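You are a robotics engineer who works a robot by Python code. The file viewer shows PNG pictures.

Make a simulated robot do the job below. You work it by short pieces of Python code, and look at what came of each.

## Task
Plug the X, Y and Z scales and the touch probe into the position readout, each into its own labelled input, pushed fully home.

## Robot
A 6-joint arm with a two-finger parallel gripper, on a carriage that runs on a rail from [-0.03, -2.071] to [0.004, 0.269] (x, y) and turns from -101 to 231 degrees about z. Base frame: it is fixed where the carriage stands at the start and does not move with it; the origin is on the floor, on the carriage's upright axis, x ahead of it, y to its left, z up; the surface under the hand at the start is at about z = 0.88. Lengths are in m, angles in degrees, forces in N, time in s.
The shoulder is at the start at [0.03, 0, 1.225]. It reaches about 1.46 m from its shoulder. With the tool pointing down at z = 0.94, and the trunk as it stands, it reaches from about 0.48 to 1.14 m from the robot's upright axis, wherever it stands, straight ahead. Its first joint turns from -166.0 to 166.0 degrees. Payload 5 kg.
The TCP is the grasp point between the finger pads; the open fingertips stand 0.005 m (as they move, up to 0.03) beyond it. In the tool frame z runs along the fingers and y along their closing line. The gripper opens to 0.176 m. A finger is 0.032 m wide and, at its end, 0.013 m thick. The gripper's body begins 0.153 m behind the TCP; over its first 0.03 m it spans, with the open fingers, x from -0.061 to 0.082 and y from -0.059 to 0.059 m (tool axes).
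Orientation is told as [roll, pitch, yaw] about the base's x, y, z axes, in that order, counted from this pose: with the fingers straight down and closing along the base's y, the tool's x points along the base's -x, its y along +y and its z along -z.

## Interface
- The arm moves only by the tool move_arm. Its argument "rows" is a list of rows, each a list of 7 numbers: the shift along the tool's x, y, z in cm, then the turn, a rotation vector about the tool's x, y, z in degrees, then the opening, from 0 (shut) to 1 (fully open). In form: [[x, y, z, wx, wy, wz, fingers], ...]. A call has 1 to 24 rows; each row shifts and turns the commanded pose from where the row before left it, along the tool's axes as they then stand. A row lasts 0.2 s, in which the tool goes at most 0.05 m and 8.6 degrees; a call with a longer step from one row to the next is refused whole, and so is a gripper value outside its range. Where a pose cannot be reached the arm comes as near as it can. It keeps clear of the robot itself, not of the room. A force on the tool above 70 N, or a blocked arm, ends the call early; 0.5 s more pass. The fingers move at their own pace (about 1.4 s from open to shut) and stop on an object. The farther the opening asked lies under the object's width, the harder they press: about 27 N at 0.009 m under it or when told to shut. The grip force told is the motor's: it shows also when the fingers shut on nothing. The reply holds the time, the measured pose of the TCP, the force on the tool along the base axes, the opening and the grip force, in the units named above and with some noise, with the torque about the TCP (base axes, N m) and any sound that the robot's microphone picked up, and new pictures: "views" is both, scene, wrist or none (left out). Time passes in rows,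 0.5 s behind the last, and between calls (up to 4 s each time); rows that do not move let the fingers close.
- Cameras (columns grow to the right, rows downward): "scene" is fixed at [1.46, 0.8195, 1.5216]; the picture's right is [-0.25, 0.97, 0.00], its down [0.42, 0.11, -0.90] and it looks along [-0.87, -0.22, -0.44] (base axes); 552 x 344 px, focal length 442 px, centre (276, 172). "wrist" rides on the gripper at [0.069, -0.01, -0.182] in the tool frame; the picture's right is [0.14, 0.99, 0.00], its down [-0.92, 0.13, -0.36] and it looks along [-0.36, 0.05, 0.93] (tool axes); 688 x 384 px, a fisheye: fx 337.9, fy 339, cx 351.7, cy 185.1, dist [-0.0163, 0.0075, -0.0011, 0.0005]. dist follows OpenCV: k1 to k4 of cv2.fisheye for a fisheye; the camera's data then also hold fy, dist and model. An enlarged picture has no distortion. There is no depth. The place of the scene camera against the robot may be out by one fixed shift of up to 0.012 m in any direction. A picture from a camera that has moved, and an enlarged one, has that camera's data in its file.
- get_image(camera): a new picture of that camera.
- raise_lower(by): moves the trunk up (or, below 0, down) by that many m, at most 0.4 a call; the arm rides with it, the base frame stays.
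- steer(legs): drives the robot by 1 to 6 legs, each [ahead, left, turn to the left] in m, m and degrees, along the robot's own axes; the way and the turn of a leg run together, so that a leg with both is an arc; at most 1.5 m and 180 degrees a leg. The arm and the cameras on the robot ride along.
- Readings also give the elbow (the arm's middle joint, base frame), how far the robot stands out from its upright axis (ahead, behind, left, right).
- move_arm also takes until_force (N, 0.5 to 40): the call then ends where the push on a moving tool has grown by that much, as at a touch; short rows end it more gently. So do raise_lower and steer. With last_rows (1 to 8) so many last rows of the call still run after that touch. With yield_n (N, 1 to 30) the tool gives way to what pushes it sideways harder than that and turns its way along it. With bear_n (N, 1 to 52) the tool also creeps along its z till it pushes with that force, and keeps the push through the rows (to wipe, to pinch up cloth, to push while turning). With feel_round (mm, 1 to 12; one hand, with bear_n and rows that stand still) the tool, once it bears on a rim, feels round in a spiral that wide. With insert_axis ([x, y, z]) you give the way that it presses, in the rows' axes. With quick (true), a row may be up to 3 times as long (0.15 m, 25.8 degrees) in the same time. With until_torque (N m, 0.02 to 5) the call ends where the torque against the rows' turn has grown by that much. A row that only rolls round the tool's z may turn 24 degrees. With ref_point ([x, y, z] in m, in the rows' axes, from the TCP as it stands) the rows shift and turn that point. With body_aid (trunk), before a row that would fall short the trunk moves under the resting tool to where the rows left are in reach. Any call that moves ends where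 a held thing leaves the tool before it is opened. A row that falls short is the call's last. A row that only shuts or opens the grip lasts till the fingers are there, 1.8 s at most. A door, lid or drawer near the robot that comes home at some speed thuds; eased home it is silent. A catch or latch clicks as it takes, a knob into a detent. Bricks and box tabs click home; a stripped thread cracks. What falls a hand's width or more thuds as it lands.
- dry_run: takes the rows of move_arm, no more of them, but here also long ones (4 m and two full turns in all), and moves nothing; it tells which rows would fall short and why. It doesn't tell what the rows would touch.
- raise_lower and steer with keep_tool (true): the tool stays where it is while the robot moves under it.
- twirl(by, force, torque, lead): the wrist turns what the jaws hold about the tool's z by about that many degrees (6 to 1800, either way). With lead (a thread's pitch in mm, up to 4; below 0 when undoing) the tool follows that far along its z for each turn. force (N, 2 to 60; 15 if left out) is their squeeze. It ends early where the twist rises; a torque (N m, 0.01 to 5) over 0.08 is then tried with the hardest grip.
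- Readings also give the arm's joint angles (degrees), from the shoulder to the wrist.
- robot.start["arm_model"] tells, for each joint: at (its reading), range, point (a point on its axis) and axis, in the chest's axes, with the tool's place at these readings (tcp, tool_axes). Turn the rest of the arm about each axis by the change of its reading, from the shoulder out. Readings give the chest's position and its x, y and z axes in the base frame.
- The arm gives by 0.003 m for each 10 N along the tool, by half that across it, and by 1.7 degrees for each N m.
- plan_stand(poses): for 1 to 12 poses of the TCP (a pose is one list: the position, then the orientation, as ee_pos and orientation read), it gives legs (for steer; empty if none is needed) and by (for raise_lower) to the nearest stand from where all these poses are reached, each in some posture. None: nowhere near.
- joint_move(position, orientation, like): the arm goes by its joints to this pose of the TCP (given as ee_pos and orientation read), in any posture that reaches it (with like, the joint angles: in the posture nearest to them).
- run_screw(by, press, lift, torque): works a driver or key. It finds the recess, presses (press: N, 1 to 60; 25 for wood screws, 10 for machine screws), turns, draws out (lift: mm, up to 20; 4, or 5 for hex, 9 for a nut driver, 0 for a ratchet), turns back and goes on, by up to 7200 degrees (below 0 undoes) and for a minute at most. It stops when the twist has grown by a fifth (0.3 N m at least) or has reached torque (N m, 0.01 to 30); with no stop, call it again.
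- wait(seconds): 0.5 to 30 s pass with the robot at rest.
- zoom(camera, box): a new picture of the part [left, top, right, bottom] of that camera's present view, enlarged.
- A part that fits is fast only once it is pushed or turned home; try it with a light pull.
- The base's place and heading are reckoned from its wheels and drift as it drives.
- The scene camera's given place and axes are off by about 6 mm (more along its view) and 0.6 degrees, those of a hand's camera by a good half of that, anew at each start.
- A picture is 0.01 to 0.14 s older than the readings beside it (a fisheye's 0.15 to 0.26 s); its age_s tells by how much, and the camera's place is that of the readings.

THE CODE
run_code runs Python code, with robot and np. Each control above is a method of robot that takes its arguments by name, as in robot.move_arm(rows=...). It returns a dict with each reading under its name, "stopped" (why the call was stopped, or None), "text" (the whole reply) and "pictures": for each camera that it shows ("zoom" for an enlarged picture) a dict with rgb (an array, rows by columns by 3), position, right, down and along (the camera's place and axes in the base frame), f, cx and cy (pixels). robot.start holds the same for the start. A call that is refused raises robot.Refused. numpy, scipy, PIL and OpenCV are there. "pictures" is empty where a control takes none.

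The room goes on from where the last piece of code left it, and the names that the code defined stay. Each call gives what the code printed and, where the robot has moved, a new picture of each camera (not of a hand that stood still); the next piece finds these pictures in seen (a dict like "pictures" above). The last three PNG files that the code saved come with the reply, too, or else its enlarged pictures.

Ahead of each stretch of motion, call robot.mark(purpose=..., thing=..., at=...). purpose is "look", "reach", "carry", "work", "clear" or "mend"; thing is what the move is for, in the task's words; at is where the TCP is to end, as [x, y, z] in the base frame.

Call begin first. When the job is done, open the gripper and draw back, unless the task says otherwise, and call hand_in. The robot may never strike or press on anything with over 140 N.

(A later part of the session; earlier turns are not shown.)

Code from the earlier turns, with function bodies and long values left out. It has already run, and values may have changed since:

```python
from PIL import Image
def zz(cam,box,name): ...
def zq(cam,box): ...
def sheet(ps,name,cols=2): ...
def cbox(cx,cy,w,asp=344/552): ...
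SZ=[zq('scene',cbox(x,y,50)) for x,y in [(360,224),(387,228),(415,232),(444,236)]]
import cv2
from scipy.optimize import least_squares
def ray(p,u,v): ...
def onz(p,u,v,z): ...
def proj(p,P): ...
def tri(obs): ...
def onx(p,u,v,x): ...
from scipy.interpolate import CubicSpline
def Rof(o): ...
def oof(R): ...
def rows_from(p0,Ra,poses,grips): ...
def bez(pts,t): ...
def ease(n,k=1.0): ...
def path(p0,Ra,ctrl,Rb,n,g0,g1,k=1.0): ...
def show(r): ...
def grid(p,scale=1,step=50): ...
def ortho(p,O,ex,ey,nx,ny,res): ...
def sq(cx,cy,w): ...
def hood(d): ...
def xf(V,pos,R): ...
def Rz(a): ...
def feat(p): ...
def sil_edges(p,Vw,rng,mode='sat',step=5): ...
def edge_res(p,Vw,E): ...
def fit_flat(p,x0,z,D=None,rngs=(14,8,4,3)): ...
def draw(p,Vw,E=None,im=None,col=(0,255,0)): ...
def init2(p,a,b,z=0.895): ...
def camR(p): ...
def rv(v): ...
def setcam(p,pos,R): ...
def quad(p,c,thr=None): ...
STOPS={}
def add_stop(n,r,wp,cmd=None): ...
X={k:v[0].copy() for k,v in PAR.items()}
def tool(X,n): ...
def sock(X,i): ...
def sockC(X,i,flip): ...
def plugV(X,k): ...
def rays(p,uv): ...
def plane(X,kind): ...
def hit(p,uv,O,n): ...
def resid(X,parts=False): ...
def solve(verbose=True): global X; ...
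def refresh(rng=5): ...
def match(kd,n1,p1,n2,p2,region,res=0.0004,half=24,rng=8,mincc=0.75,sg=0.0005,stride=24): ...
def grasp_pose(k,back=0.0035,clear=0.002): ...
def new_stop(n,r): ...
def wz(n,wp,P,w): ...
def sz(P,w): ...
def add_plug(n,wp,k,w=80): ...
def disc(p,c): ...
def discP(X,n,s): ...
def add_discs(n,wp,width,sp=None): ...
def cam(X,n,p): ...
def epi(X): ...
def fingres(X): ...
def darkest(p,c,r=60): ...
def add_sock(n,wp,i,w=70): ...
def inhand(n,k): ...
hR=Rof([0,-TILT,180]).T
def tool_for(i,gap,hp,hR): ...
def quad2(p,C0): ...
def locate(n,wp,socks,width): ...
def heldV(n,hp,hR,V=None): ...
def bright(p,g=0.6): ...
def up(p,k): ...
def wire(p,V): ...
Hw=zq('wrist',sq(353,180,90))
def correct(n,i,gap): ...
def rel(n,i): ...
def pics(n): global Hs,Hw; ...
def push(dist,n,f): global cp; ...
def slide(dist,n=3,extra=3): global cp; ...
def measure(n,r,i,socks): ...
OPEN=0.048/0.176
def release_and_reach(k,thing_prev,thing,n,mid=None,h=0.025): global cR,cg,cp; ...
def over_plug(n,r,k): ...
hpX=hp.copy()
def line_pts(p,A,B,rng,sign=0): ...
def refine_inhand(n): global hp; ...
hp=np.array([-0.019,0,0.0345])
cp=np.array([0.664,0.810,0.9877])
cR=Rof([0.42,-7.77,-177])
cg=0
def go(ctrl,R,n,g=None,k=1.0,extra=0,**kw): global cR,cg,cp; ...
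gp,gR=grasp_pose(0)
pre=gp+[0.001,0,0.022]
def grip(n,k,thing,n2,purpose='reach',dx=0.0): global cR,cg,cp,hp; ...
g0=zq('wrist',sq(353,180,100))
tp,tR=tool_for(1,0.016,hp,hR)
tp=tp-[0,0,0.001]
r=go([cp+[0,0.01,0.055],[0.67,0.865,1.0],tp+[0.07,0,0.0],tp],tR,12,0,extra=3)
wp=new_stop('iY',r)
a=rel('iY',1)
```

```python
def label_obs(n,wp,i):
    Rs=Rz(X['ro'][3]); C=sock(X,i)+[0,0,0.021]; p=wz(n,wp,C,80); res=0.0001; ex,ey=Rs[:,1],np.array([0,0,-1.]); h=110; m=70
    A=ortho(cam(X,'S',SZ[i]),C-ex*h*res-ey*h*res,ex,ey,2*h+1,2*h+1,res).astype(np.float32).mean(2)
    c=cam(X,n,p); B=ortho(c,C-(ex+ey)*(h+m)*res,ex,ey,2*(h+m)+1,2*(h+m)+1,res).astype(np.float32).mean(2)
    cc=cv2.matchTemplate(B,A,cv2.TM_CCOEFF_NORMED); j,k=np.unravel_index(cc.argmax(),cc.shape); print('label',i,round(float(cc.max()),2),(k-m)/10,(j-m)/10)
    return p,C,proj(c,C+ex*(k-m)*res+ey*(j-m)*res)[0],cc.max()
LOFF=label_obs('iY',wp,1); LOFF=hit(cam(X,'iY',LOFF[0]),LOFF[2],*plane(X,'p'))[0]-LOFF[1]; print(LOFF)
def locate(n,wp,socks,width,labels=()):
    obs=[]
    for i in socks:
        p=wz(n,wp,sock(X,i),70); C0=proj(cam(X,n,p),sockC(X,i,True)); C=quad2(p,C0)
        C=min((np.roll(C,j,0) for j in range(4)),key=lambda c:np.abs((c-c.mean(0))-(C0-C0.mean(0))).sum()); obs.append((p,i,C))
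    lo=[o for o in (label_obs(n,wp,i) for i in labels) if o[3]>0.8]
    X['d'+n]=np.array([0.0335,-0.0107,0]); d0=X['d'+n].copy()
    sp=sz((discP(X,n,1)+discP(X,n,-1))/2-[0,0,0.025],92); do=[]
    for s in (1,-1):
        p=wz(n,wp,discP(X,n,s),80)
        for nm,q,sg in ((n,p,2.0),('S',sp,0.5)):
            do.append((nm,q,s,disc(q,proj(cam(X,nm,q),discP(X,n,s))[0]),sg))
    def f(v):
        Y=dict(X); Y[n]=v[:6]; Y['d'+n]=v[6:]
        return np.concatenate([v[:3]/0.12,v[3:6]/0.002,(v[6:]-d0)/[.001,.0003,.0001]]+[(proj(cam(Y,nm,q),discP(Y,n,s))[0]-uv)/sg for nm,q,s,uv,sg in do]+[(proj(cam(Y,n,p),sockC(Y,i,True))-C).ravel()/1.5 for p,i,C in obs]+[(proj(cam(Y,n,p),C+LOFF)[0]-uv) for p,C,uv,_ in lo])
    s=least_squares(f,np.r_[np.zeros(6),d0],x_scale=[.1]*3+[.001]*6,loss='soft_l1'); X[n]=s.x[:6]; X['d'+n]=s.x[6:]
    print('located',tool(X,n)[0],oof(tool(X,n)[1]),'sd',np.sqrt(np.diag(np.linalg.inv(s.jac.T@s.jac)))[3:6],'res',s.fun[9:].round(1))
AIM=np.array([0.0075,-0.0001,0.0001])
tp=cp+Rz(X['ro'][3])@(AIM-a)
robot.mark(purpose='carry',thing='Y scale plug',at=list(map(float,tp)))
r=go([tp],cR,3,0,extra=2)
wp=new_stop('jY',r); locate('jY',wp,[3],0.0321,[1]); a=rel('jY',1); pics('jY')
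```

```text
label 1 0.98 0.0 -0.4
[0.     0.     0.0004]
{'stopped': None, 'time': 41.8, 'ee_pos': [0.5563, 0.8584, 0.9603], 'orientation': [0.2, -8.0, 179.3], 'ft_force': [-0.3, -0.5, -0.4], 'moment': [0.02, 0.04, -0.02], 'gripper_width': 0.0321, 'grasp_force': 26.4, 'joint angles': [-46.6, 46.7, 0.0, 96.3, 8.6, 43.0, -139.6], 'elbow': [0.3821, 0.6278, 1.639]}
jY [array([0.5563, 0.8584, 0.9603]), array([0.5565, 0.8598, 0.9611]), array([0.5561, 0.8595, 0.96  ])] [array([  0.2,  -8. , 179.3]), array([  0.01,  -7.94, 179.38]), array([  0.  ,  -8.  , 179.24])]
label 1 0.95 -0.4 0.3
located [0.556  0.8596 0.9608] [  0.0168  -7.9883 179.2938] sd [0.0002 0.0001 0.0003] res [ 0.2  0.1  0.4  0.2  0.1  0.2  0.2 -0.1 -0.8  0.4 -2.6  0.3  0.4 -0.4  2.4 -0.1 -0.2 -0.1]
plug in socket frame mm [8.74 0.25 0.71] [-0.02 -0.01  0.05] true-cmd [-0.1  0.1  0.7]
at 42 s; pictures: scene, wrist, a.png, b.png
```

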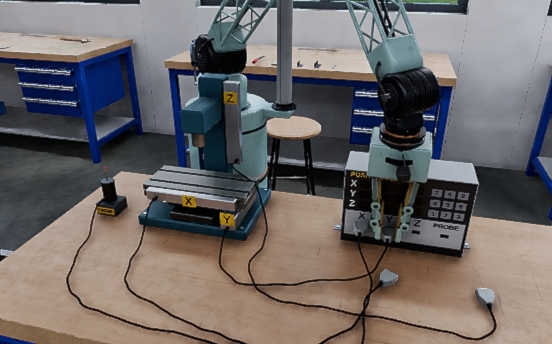

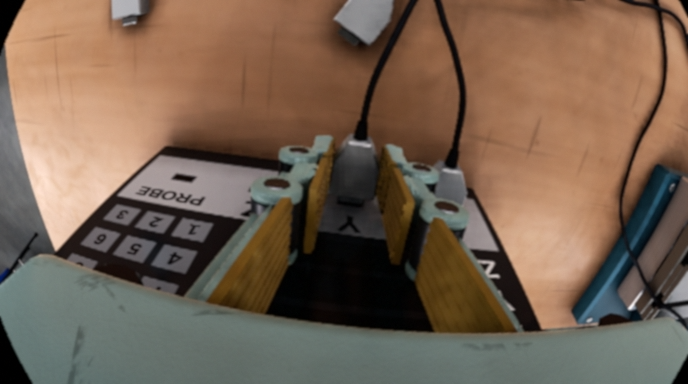

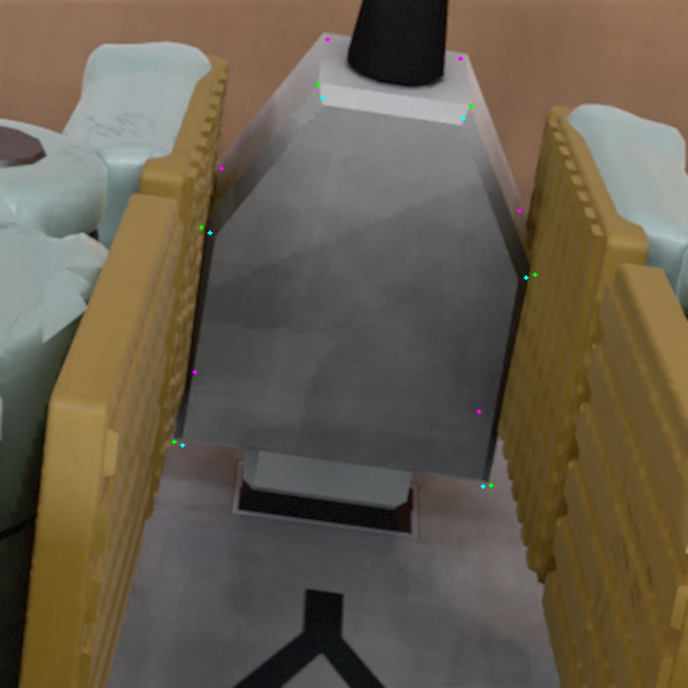

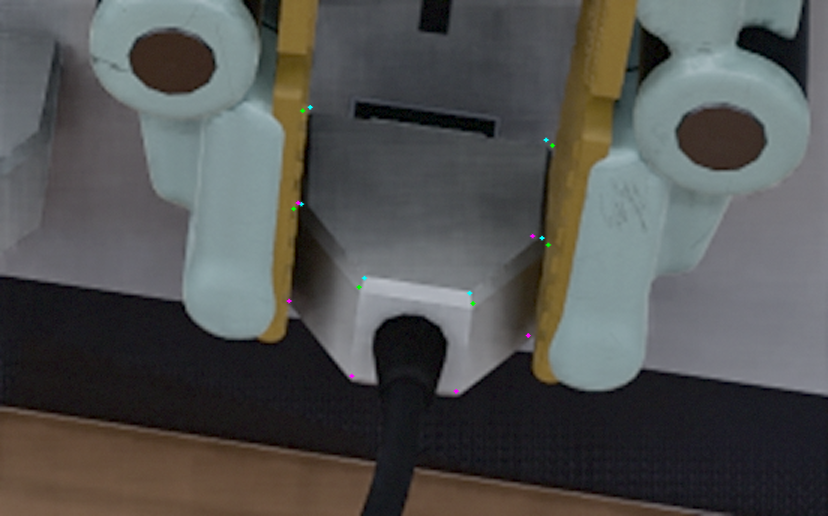

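```python
def push_home(a,thing,f=20):
    global cp,cR
    Rs=Rz(X['ro'][3]); d1=Rs@(np.array([min(0.0072,a[0]),-0.0001,0.0001])-a); d2=Rs@[-0.0042-min(0.0072,a[0]),0,0]
    robot.mark(purpose='work',thing=thing,at=list(map(float,cp+d1+[-0.0077,0,0])))
    rows=[[*map(float,cR.T@d1*100),0,0,0,0]]+[[*map(float,cR.T@d2*100/8),0,0,0,0]]*8+[[0]*7]*2
    r=robot.move_arm(rows=rows,until_force=f); cp=cp+d1+d2
    print({k:r.get(k) for k in ['stopped','ee_pos','orientation','ft_force','mean force','moment','gripper_width','heard']}); return r
def measure(n,r,i,socks):
    wp=new_stop(n,r); STOPS[n]=(np.array(r['ee_pos']),Rof(r['orientation'])); locate(n,wp,socks,0.0321,[i]); a=rel(n,i); pics(n); return a
r=push_home(a,'Y scale plug'); print(r['text'].splitlines()[-1]); a=measure('kY',r,1,[3])
```

```text
{'stopped': None, 'ee_pos': [0.5464, 0.8601, 0.9607], 'orientation': [0.0, -7.5, 179.3], 'ft_force': [10.2, -0.8, -1.8], 'mean force': [9.32, -1.12, -2.08], 'moment': [-0.01, -0.33, 0.01], 'gripper_width': 0.0321, 'heard': 'snap'}
heard: snap
kY [array([0.5464, 0.8601, 0.9607]), array([0.5471, 0.8601, 0.9611]), array([0.5431, 0.8593, 0.9594])] [array([  0. ,  -7.5, 179.3]), array([ -0.  ,  -7.46, 179.36]), array([  0.  ,  -8.  , 179.24])]
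label 1 0.98 0.9 -1.2
located [0.5469 0.8593 0.9609] [  0.0181  -7.4551 179.3596] sd [0.0002 0.0001 0.0003] res [ 0.2  0.5  0.2  0.5 -0.   0.5 -0.1  0.5 -0.6  0.4 -2.1  0.1  1.  -0.3  2.8  0.1 -0.2 -0.5]
plug in socket frame mm [-0.03 -0.19  0.6 ] [-0.02 -0.54  0.12] true-cmd [ 3.8 -0.   1.5]
at 44 s; pictures: scene, wrist, a.png, b.png
```

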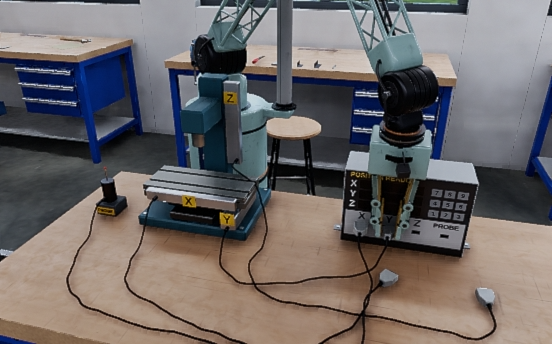

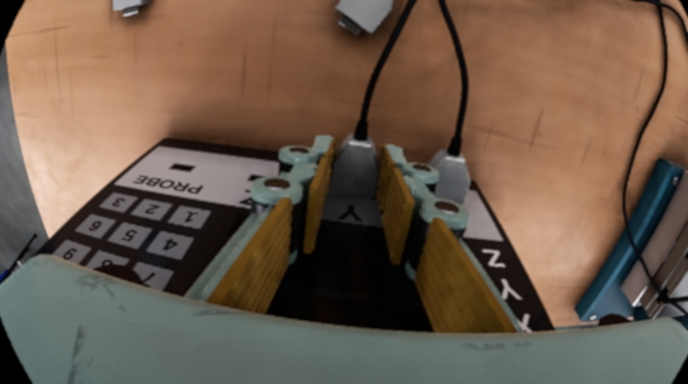

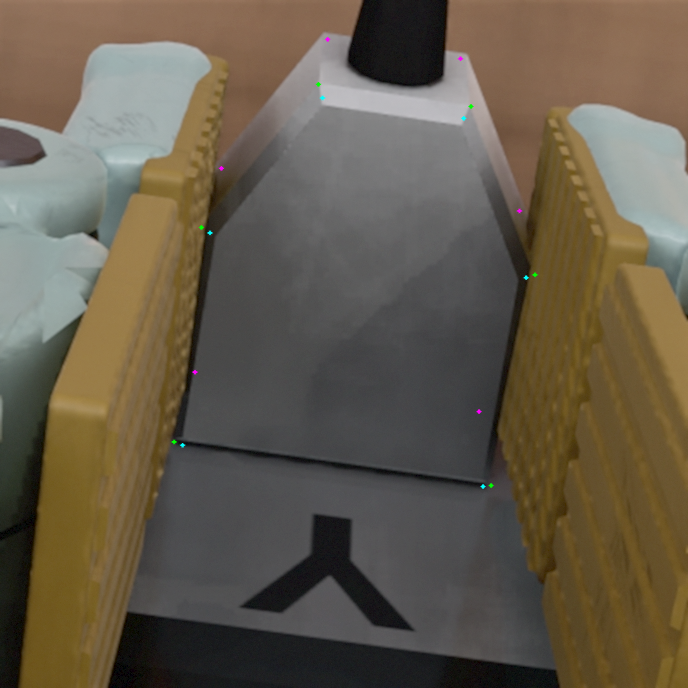

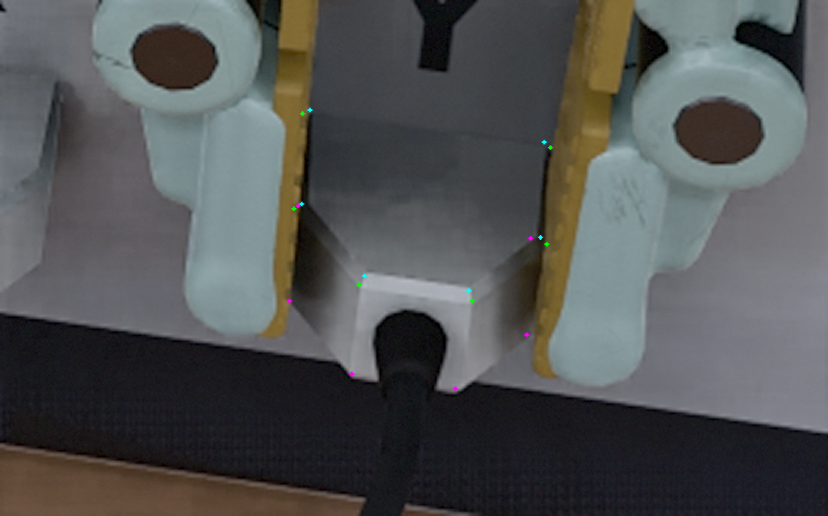

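```python
robot.mark(purpose='work',thing='Y scale plug',at=list(map(float,cp+[0.004,0,0])))
r=slide(-0.006,4,3)
a=measure('lY',r,1,[3])
def scene_plug(k,x0=None):
    q=sz(plugV(X,k).mean(0),60); feat(q)
    x,E,e=fit_flat(cam(X,'S',q),X['p%d'%k] if x0 is None else x0,X['zt'][0]+X['D'][4]/2,X['D'],rngs=(20,14,8,5,3)); print(k,x,'was',X['p%d'%k],e); X['p%d'%k]=x
    return draw(cam(X,'S',q),plugV(X,k))
sheet([scene_plug(3),scene_plug(1,[0.635,0.875,-30]),bright(sz(sock(X,0)+[0.02,0.032,0],70)),zq('scene',[300,220,510,344])],'b.png')
gp,gR=grasp_pose(3); pre=gp+[0,0,0.025]
ctrl=[cp+[0.005,0,0.05],cp+[0.015,0,0.07],pre+[0,0,0.07],pre]
rows=path(cp,cR,ctrl,gR,14,OPEN,OPEN)+path(pre,gR,[gp+[0.004,0.004,0]],gR,2,OPEN,OPEN)
print(gp,robot.dry_run(rows=rows)['text'])
```

```text
{'stopped': None, 'ee_pos': [0.5468, 0.8599, 0.9602], 'orientation': [0.0, -8.5, 179.2], 'mean force': [-7.03, 2.15, 0.41], 'moment': [0.04, 0.17, -0.08], 'gripper_width': 0.0321, 'heard': None}
lY [array([0.5468, 0.8599, 0.9602]), array([0.5485, 0.8588, 0.9598]), array([0.5491, 0.8592, 0.9594])] [array([  0. ,  -8.5, 179.2]), array([  0.  ,  -8.46, 179.23]), array([  0.  ,  -8.  , 179.24])]
label 1 0.98 0.8 -1.3
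located [0.5473 0.8591 0.9602] [  0.0088  -8.4612 179.234 ] sd [0.0002 0.0001 0.0003] res [ 0.2  0.4  0.2  0.6  0.1  0.5  0.1  0.3 -0.6  0.4 -2.2  0.3  0.9 -0.3  2.7 -0.1 -0.3 -0.5]
plug in socket frame mm [-0.17 -0.25  0.39] [-0.01  0.46 -0.01] true-cmd [-1.8 -0.1  0.8]
3 [0.6444 1.0636 4.946 ] was [0.6444 1.0635 5.6272] 0.6464596204659842
1 [  0.6352   0.8746 -29.904 ] was [ 0.641   0.8718 -7.4883] 0.3845493365594825
[0.6686 1.0657 0.9141] every row is in reach
at 46 s; pictures: scene, wrist, a.png, b.png
```

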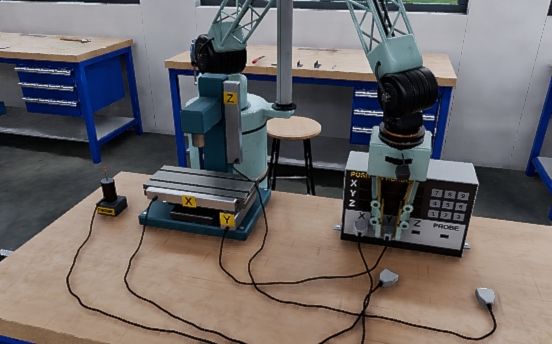

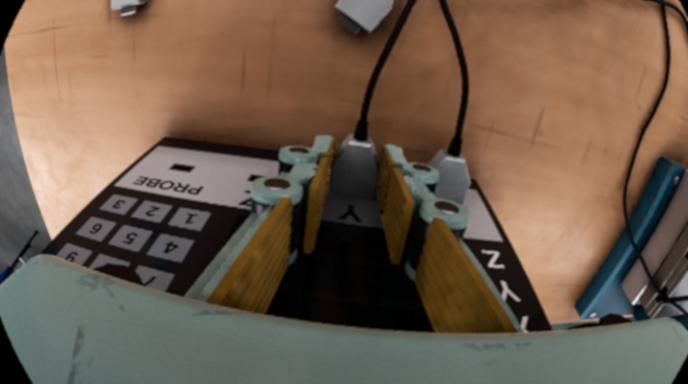

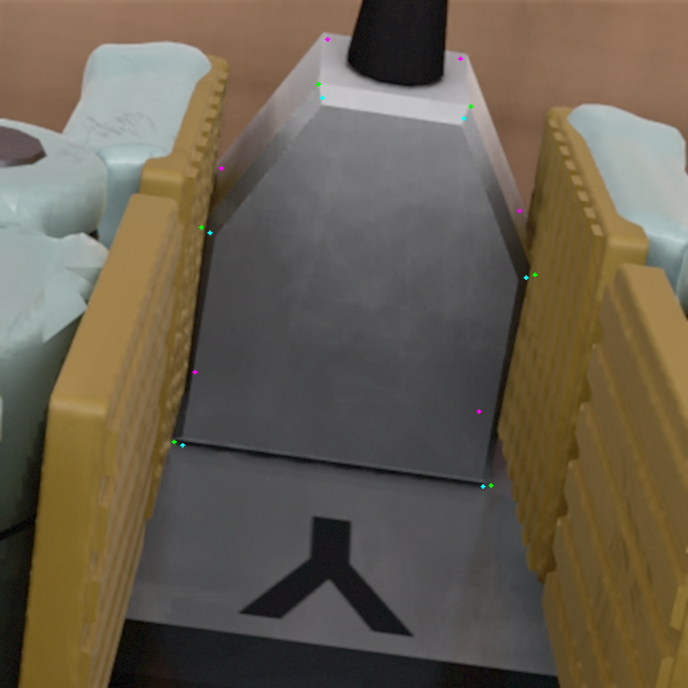

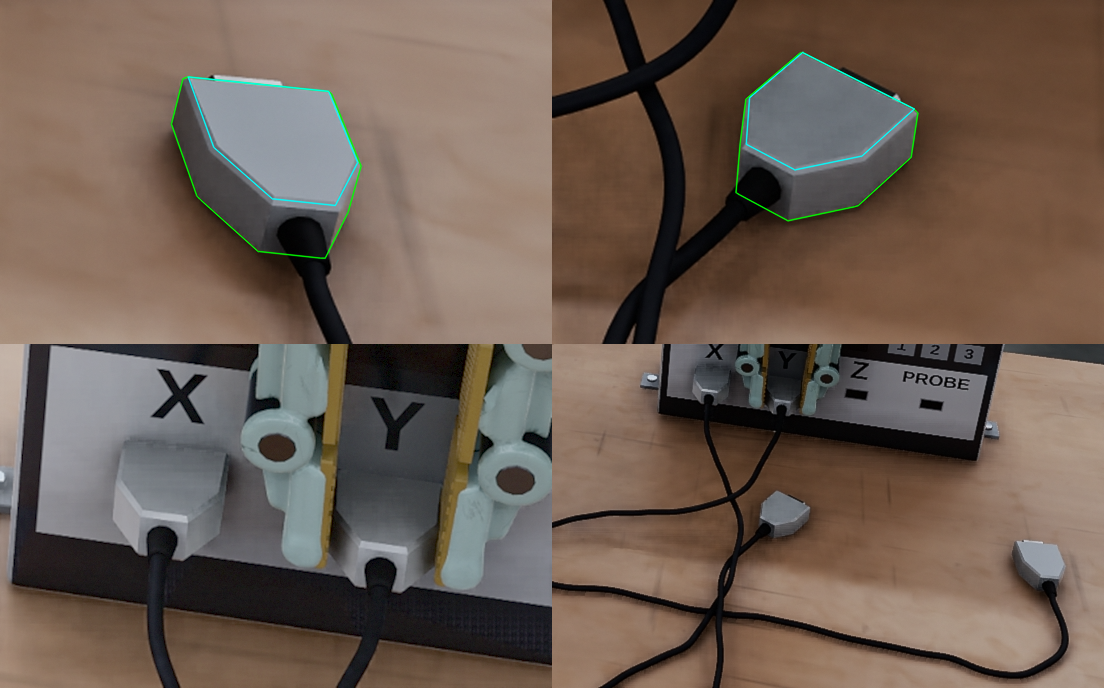

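```python
Yw=zq('wrist',sq(400,60,200)); Ys=sz(np.array([0.65,0.84,0.895]),92)
X['p3'][2]=5.6
r=release_and_reach(3,'Y scale plug','Z scale plug',14)
over_plug('aZ',r,3)
```

```text
{'stopped': None, 'time': 46.9, 'ee_pos': [0.5479, 0.8582, 0.9597], 'orientation': [-0.1, -8.6, 179.1], 'ft_force': [0.2, -0.6, -0.5], 'moment': [0.0, 0.03, 0.01], 'gripper_width': 0.048, 'grasp_force': 0.0, 'joint angles': [-46.8, 46.4, 0.0, 97.1, 9.4, 42.7, -139.9], 'elbow': [0.3822, 0.6249, 1.6397]}
every row is in reach
{'stopped': None, 'time': 50.2, 'ee_pos': [0.6673, 1.0645, 0.941], 'orientation': [0.0, -8.0, -174.6], 'ft_force': [1.3, -0.9, 0.2], 'moment': [-0.02, -0.01, -0.01], 'gripper_width': 0.048, 'grasp_force': 0.1, 'joint angles': [-50.2, 66.4, 0.0, 50.6, 6.0, 68.8, -138.1], 'elbow': [0.4298, 0.7333, 1.4437]}
aZ [array([0.6673, 1.0645, 0.941 ]), array([0.6674, 1.0636, 0.9403]), array([0.6685, 1.066 , 0.9391])] [array([   0. ,   -8. , -174.6]), array([   0.15,   -7.98, -174.59]), array([   0. ,   -8. , -174.4])]
wrist [0.6441 1.0642 5.7769] 0.45041709925552464
scene [0.6443 1.0634 5.5565] 0.4337313019750901 was [0.6444 1.0636 5.6   ]
fit [-0.0798 -0.0538 -0.009   0.0001 -0.0008  0.0001  0.0421 -0.0106 -0.0001  0.6443  1.0633  5.7114] [ 0.4  0.6  0.1  0.7 -0.5  0.7 -1.4  0.3]
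to grasp [ 0.0006  0.0019 -0.0261] true-cmd [-0.0007 -0.0021  0.0011] [   0.1369   -7.9471 -174.5507]
at 50 s; pictures: scene, wrist, a.png, b.png
```

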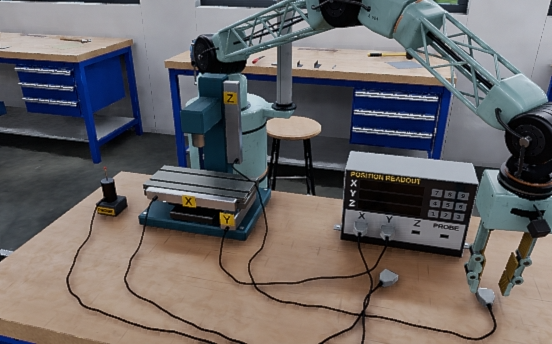

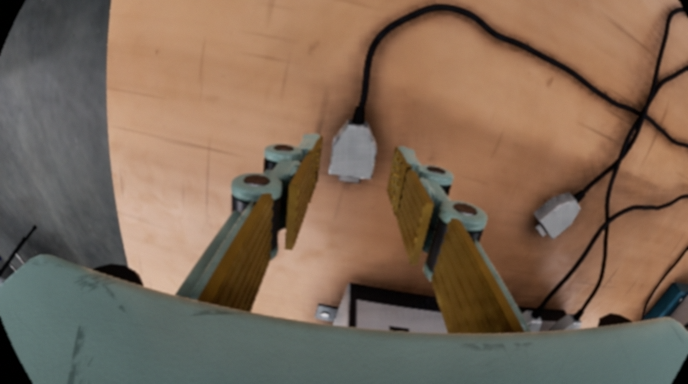

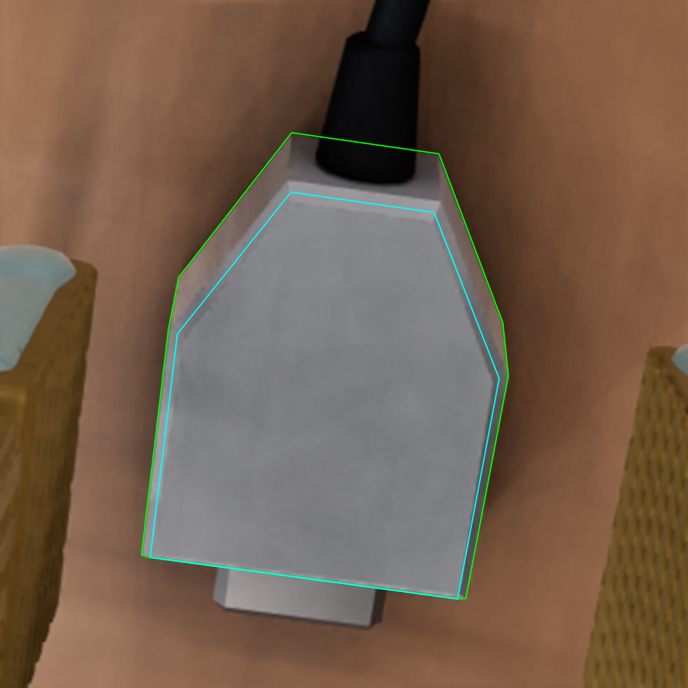

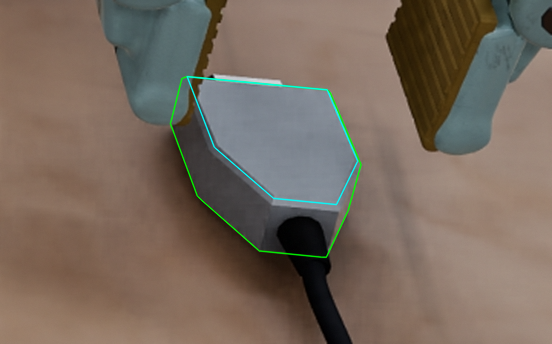

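```python
Zw=zq('wrist',sq(590,235,170))
r=grip('aZ',3,'Z scale plug','gZ',dx=0.0005)
hp=np.array([-0.0203,0,0.0345])
tp,tR=tool_for(2,0.016,hp,hR); tp=tp-[0,0,0.0007]; print(tp,oof(tR))
robot.mark(purpose='carry',thing='Z scale plug',at=list(map(float,tp)))
r=go([cp+[0,0,0.06],[0.655,0.96,0.975],tp+[0.06,0,0.0],tp],tR,14,0,extra=3)
wp=new_stop('iZ',r); locate('iZ',wp,[2],0.0321,[2]); refine_inhand('iZ'); a=rel('iZ',2); pics('iZ')
```

```text
{'stopped': None, 'time': 52.2, 'ee_pos': [0.6701, 1.0653, 0.9132], 'orientation': [0.1, -8.0, -174.1], 'ft_force': [-0.6, 0.6, 1.2], 'moment': [-0.04, -0.01, -0.02], 'gripper_width': 0.032, 'grasp_force': 26.1, 'joint angles': [-50.2, 68.2, 0.0, 49.9, 6.0, 67.9, -138.7], 'elbow': [0.4332, 0.7389, 1.4236]}
gZ [array([0.6701, 1.0653, 0.9132]), array([0.6709, 1.0654, 0.9122]), array([0.6696, 1.0679, 0.9129])] [array([   0.1,   -8. , -174.1]), array([   0.16,   -7.99, -174.06]), array([   0.  ,   -8.  , -174.29])]
in hand [-0.0216 -0.0007  0.0338] [-0.0207  0.      0.0354]
[0.5639 0.9232 0.9598] [  0.      -8.     179.2424]
{'stopped': None, 'time': 55.7, 'ee_pos': [0.566, 0.9211, 0.963], 'orientation': [-0.1, -8.3, 179.4], 'ft_force': [0.0, -0.8, -0.1], 'moment': [0.0, -0.01, 0.02], 'gripper_width': 0.032, 'grasp_force': 26.4, 'joint angles': [-49.0, 49.9, 0.0, 87.8, 8.5, 48.0, -136.8], 'elbow': [0.381, 0.6586, 1.6102]}
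iZ [array([0.566 , 0.9211, 0.963 ]), array([0.5662, 0.9219, 0.9625]), array([0.5639, 0.9232, 0.9598])] [array([ -0.1,  -8.3, 179.4]), array([  0.01,  -8.3 , 179.45]), array([  0.  ,  -8.  , 179.24])]
label 2 0.98 -0.1 0.5
located [0.565  0.9221 0.9622] [ -0.0639  -8.1863 179.3363] sd [0.0004 0.0001 0.0004] res [ 0.2  0.1  0.2  0.3  0.   0.3  0.1 -0.  -0.8  0.3 -1.7  0.1  0.4 -0.5  1.3 -0.2  0.   0. ]
in hand [-0.0203  0.      0.0345] -> [-0.0212  0.0335]
plug in socket frame mm [16.28 -1.07  2.85] [0.06 0.19 0.08] true-cmd [ 1.1 -1.1  2.4]
at 56 s; pictures: scene, wrist, a.png, b.png
```

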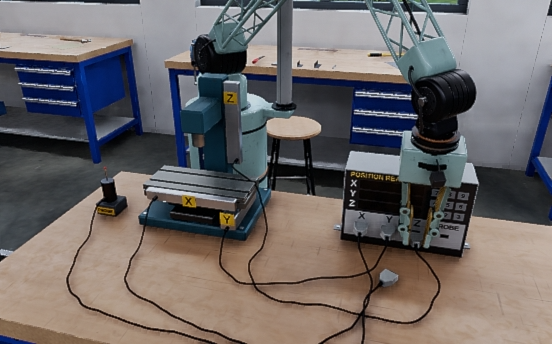

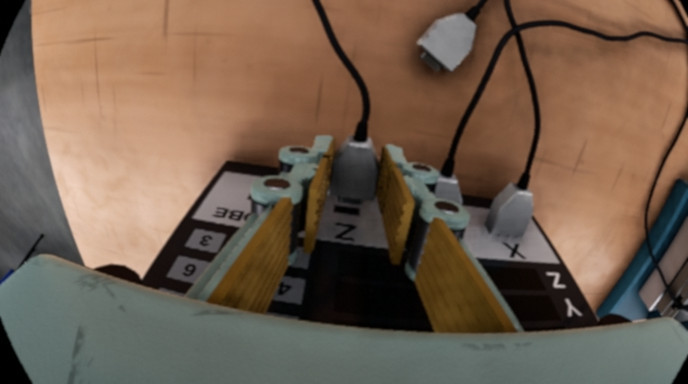

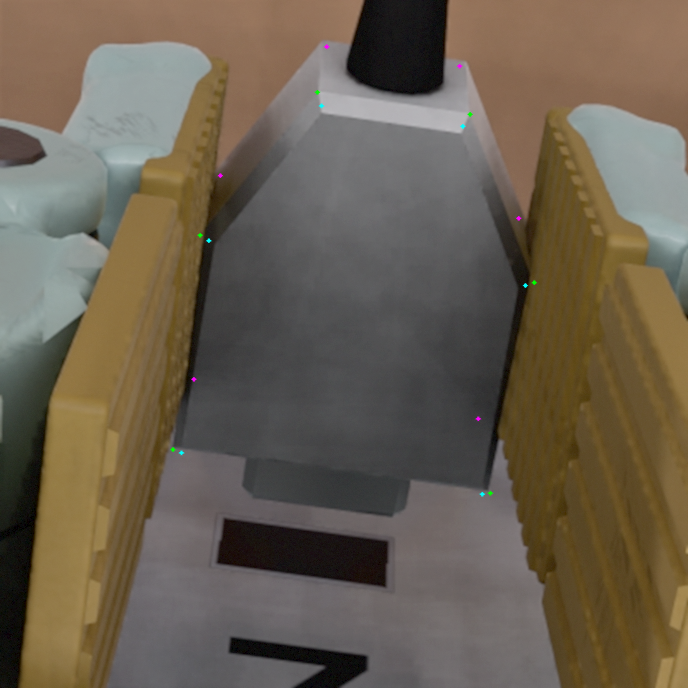

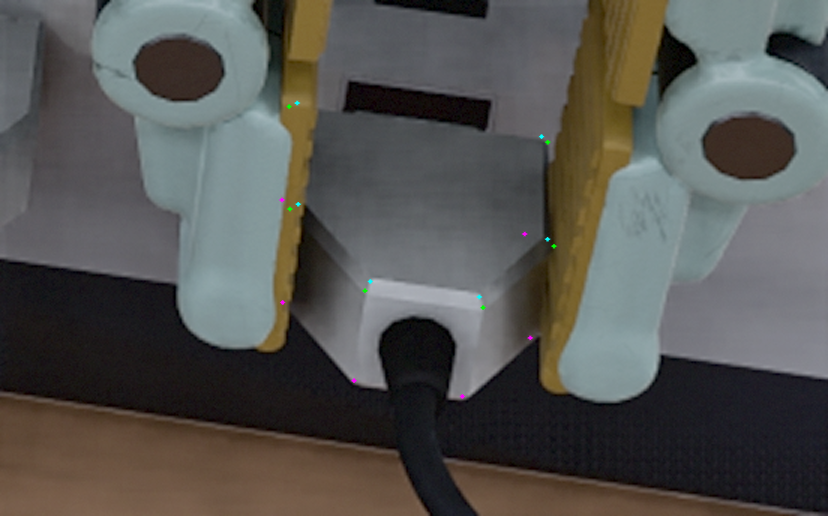

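```python
tp=cp+Rz(X['ro'][3])@(np.array([0.0082,-0.0001,0.0003])-a)
robot.mark(purpose='carry',thing='Z scale plug',at=list(map(float,tp)))
r=go([tp],cR,3,0,extra=2)
wp=new_stop('jZ',r); locate('jZ',wp,[],0.0321,[2]); a=rel('jZ',2); pics('jZ')
```

```text
{'stopped': None, 'time': 56.8, 'ee_pos': [0.5586, 0.9244, 0.958], 'orientation': [-0.1, -8.3, 179.4], 'ft_force': [-0.6, 1.1, -1.4], 'moment': [0.0, -0.01, 0.05], 'gripper_width': 0.032, 'grasp_force': 26.8, 'joint angles': [-49.5, 49.8, 0.0, 88.6, 8.6, 47.2, -136.5], 'elbow': [0.3794, 0.6619, 1.6098]}
jZ [array([0.5586, 0.9244, 0.958 ]), array([0.5576, 0.9235, 0.9579]), array([0.5559, 0.9243, 0.9573])] [array([ -0.1,  -8.3, 179.4]), array([  0.02,  -8.19, 179.43]), array([  0.  ,  -8.  , 179.24])]
label 2 0.95 0.2 0.3
located [0.5574 0.9239 0.9585] [ -0.029   -8.1669 179.3815] sd [0.0004 0.0001 0.0004] res [ 0.   0.  -0.1 -0.1 -0.1  0.2 -0.2  0.1  0.1  0. ]
plug in socket frame mm [ 8.63  0.57 -0.9 ] [0.03 0.17 0.14] true-cmd [ 1.5 -0.4  1.2]
at 57 s; pictures: scene, wrist, a.png, b.png
```

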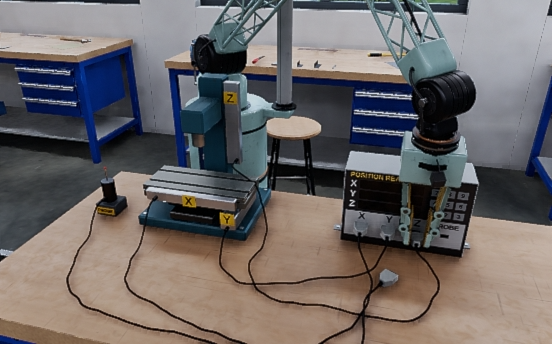

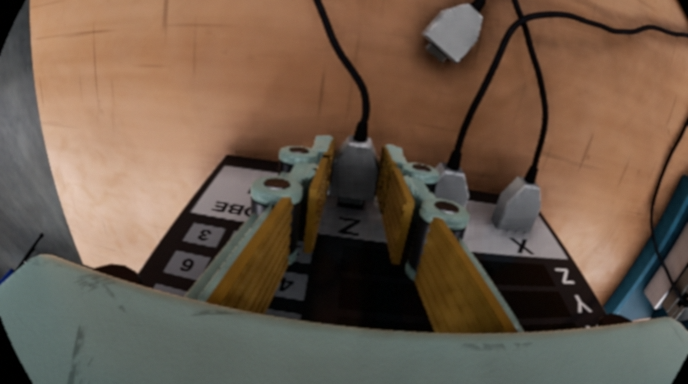

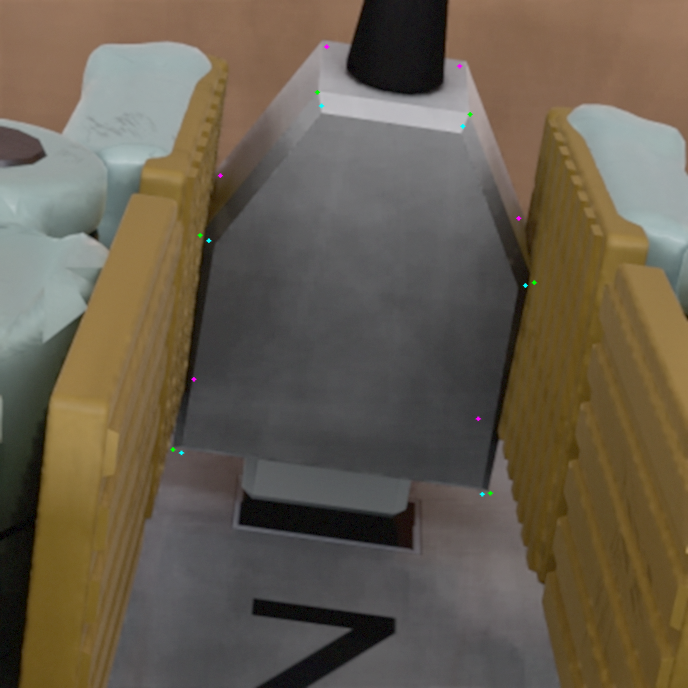

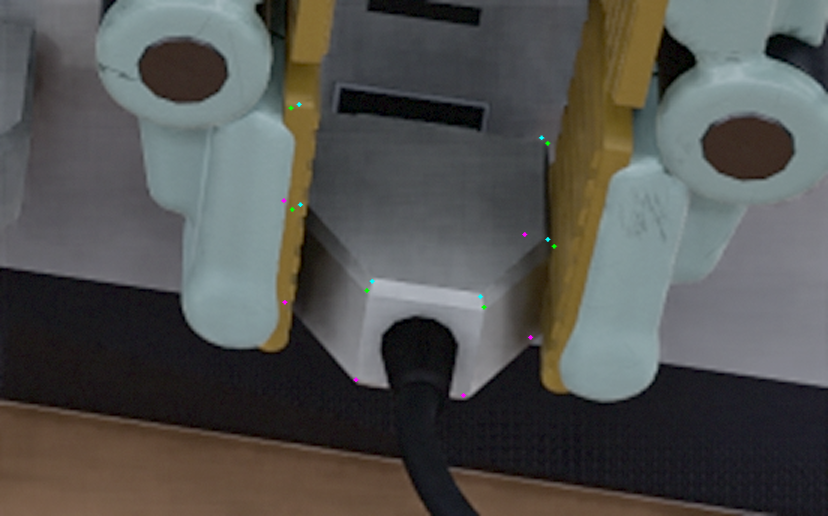

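```python
tp=cp+Rz(X['ro'][3])@(np.array([0.0073,-0.0001,0.0002])-a)
r=go([tp],cR,2,0,extra=1)
wp=new_stop('kZ',r); locate('kZ',wp,[],0.0321,[2]); a=rel('kZ',2)
if abs(a[1])<0.0008 and abs(a[2]-0.0002)<0.0008:
    r=push_home(a,'Z scale plug'); print(r['text'].splitlines()[-1]); a=measure('lZ',r,2,[])
else: pics('kZ')
```

```text
{'stopped': None, 'time': 57.5, 'ee_pos': [0.5563, 0.9241, 0.9598], 'orientation': [-0.1, -8.2, 179.4], 'ft_force': [0.4, 1.2, -0.5], 'moment': [0.07, -0.06, -0.04], 'gripper_width': 0.032, 'grasp_force': 26.5, 'joint angles': [-49.5, 49.7, 0.0, 88.8, 8.7, 47.1, -136.5], 'elbow': [0.3781, 0.661, 1.6129]}
kZ [array([0.5563, 0.9241, 0.9598]), array([0.5561, 0.9234, 0.9597]), array([0.5545, 0.9236, 0.9584])] [array([ -0.1,  -8.2, 179.4]), array([ -0.02,  -8.17, 179.38]), array([  0.  ,  -8.  , 179.24])]
label 2 0.94 0.1 -0.8
located [0.5562 0.9236 0.9597] [ -0.0677  -8.1072 179.322 ] sd [0.0004 0.0001 0.0004] res [ 0.2  0.2  0.3 -0.1  0.1  0.3  0.1  0.4 -0.2 -0.1]
plug in socket frame mm [7.52 0.32 0.35] [0.07 0.11 0.07] true-cmd [ 1.7 -0.   1.4]
{'stopped': None, 'ee_pos': [0.5491, 0.9231, 0.959], 'orientation': [-0.3, -7.8, 179.3], 'ft_force': [11.7, 2.8, 0.6], 'mean force': [10.97, 2.71, 0.95], 'moment': [0.06, -0.2, -0.03], 'gripper_width': 0.032, 'heard': 'snap'}
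heard: snap
lZ [array([0.5491, 0.9231, 0.959 ]), array([0.5489, 0.9222, 0.9596]), array([0.5428, 0.9233, 0.9581])] [array([ -0.3,  -7.8, 179.3]), array([ -0.19,  -7.79, 179.36]), array([  0.  ,  -8.  , 179.24])]
label 2 0.99 0.2 2.0
located [0.5482 0.9228 0.96  ] [ -0.3016  -7.7913 179.263 ] sd [0.0003 0.0001 0.0004] res [ 0.1  0.2  0.2  0.3  0.1  0.3  0.2 -0.  -0.2 -0.1]
plug in socket frame mm [-0.36 -0.42  0.47] [ 0.3  -0.21 -0.02] true-cmd [ 5.4 -0.5  1.9]
at 60 s; pictures: scene, wrist, a.png, b.png
```

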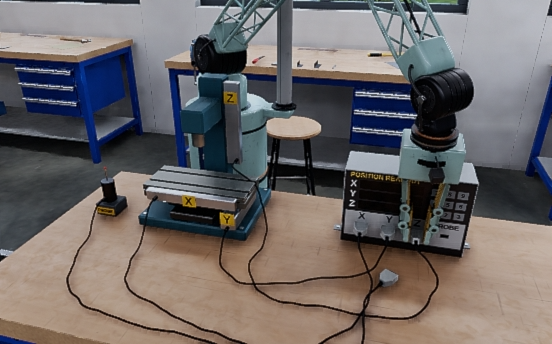

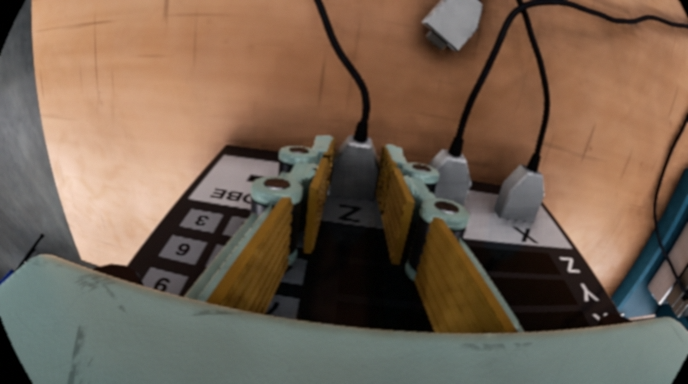

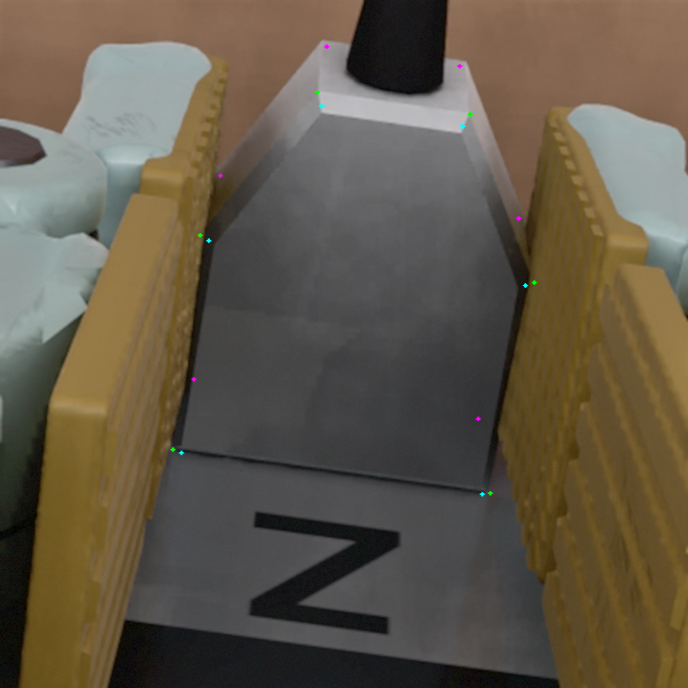

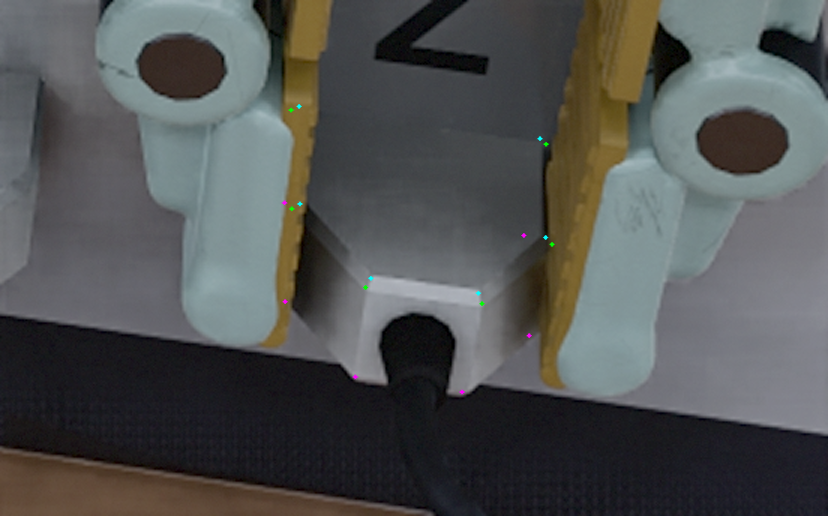

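```python
robot.mark(purpose='work',thing='Z scale plug',at=list(map(float,cp+[0.005,0,0])))
r=slide(-0.006,4,3)
a=measure('mZ',r,2,[])
im=scene_plug(1)
Pw=zq('wrist',sq(490,75,200)); Ps=sz(np.array([0.64,0.85,0.90]),92)
Image.fromarray(Pw['rgb']).save('a.png'); Image.fromarray(grid(Ps,2)['rgb']).save('b.png'); Image.fromarray(im['rgb']).save('c.png')
```

```text
{'stopped': None, 'ee_pos': [0.5494, 0.9232, 0.9586], 'orientation': [-0.2, -8.5, 179.3], 'mean force': [-4.15, 2.77, 0.26], 'moment': [0.1, 0.18, 0.0], 'gripper_width': 0.032, 'heard': None}
mZ [array([0.5494, 0.9232, 0.9586]), array([0.5484, 0.923 , 0.9607]), array([0.5488, 0.9233, 0.9581])] [array([ -0.2,  -8.5, 179.3]), array([ -0.14,  -8.48, 179.35]), array([  0.  ,  -8.  , 179.24])]
label 2 0.98 0.2 1.9
located [0.5486 0.9229 0.9598] [ -0.2128  -8.4871 179.2625] sd [0.0003 0.0001 0.0004] res [ 0.1  0.1  0.3  0.2  0.2  0.3  0.3  0.1 -0.3 -0.1]
plug in socket frame mm [-0.29 -0.36  0.55] [ 0.21  0.49 -0.01] true-cmd [-0.2 -0.4  1.6]
1 [  0.6352   0.8746 -29.8971] was [  0.6352   0.8746 -29.904 ] 0.3490600571679085
at 61 s; pictures: scene, wrist, a.png, b.png, c.png
```

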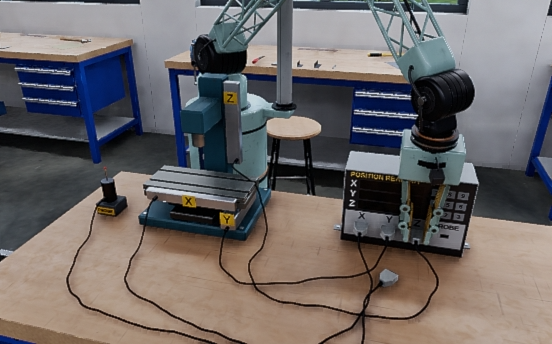

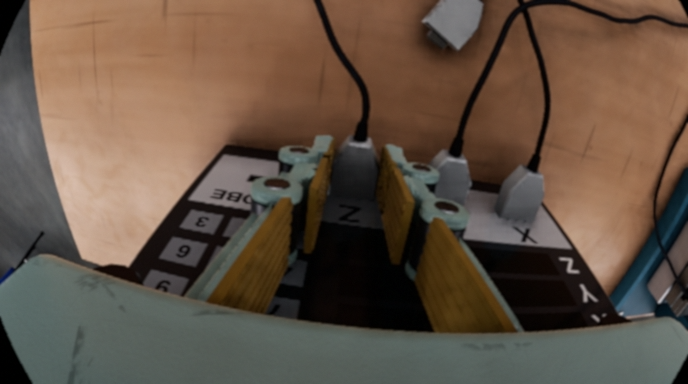

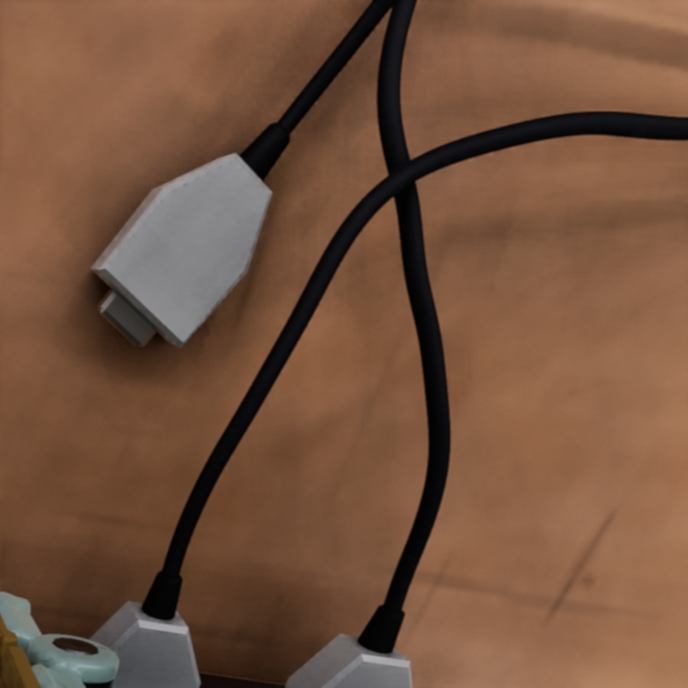

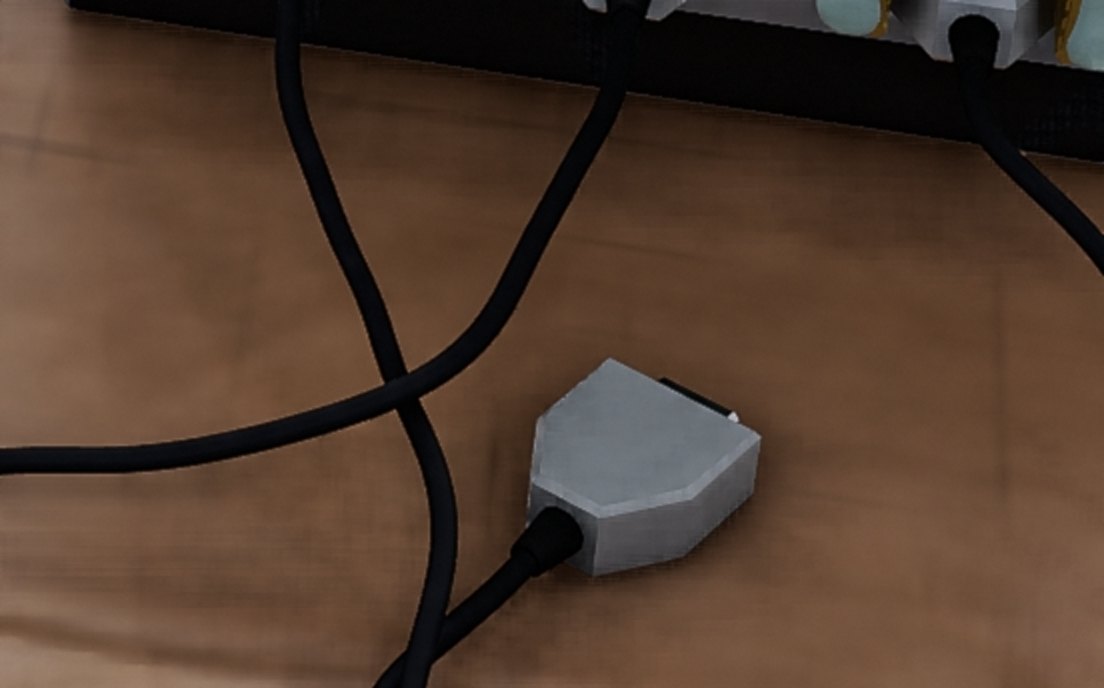

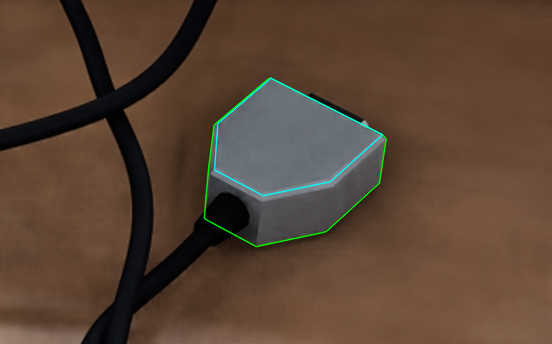

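```python
cw=cam(X,'mZ',Pw); cs=cam(X,'S',Ps)
def curve3d(wpts,spts):
    spts=np.array(spts)/2; t=np.r_[0,np.cumsum(np.linalg.norm(np.diff(spts,axis=0),axis=1))]; S=CubicSpline(t,spts)(np.linspace(0,t[-1],300)); out=[]
    for uv in wpts:
        c=[tri([(cw,*uv),(cs,*s)]) for s in S]; b=min(c,key=lambda z:z[1][0]); out.append(np.r_[b[0],b[1][0]])
    return np.array(out)
Yc=curve3d([(172,570),(195,505),(225,447),(265,380),(300,317),(330,262),(360,215),(402,180),(450,154),(520,133)],[(622,30),(610,100),(570,180),(530,250),(495,315),(455,360),(402,390),(300,425),(200,450),(50,462)])
Xc=curve3d([(397,600),(425,520),(439,450),(432,350),(415,270),(405,200),(390,120),(393,50)],[(287,5),(290,90),(315,175),(360,280),(395,370),(430,455),(443,540),(430,630),(418,685)])
x=X['p1']; O=np.array([x[0],x[1],X['zt'][0]])
for C in (Yc,Xc): print(np.c_[C,((C[:,:3]-O)@Rz(x[2])*1000).round(1)])
```

```text
[[   0.526     0.8051    0.7829    0.      -60.     -114.7     -91.9   ]
 [   0.5676    0.8191    0.8242    0.      -30.9     -81.8     -50.6   ]
 [   0.6089    0.8549    0.929     0.      -13.      -30.2      54.2   ]
 [   0.6257    0.8517    0.9316    0.        3.2     -24.7      56.9   ]
 [   0.6396    0.8451    0.9234    0.       18.5     -23.4      48.7   ]
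 [   0.6517    0.8413    0.9205    0.       30.9     -20.7      45.8   ]
 [   0.6621    0.8354    0.914     0.       42.9     -20.6      39.2   ]
 [   0.6703    0.827     0.9104    0.       54.2     -23.7      35.6   ]
 [   0.6769    0.8172    0.9081    0.       64.7     -29.       33.3   ]
 [   0.6835    0.8006    0.9033    0.       78.8     -40.1      28.5   ]]
[[   0.5747    0.7936    0.9233    0.0018  -12.     -100.4      48.5   ]
 [   0.5973    0.796     0.9261    0.        6.3     -87.       51.3   ]
 [   0.6147    0.7995    0.9243    0.       19.7     -75.4      49.5   ]
 [   0.6366    0.8084    0.9186    0.0001   34.2     -56.7      43.9   ]
 [   0.653     0.8169    0.9122    0.       44.2     -41.2      37.4   ]
 [   0.6669    0.8233    0.9076    0.       53.1     -28.7      32.9   ]
 [   0.6824    0.8308    0.9016    0.0001   62.8     -14.5      26.8   ]
 [   0.6959    0.8337    0.8972    0.       73.       -5.2      22.5   ]]
at 61 s; pictures: none, as the robot has not moved
```

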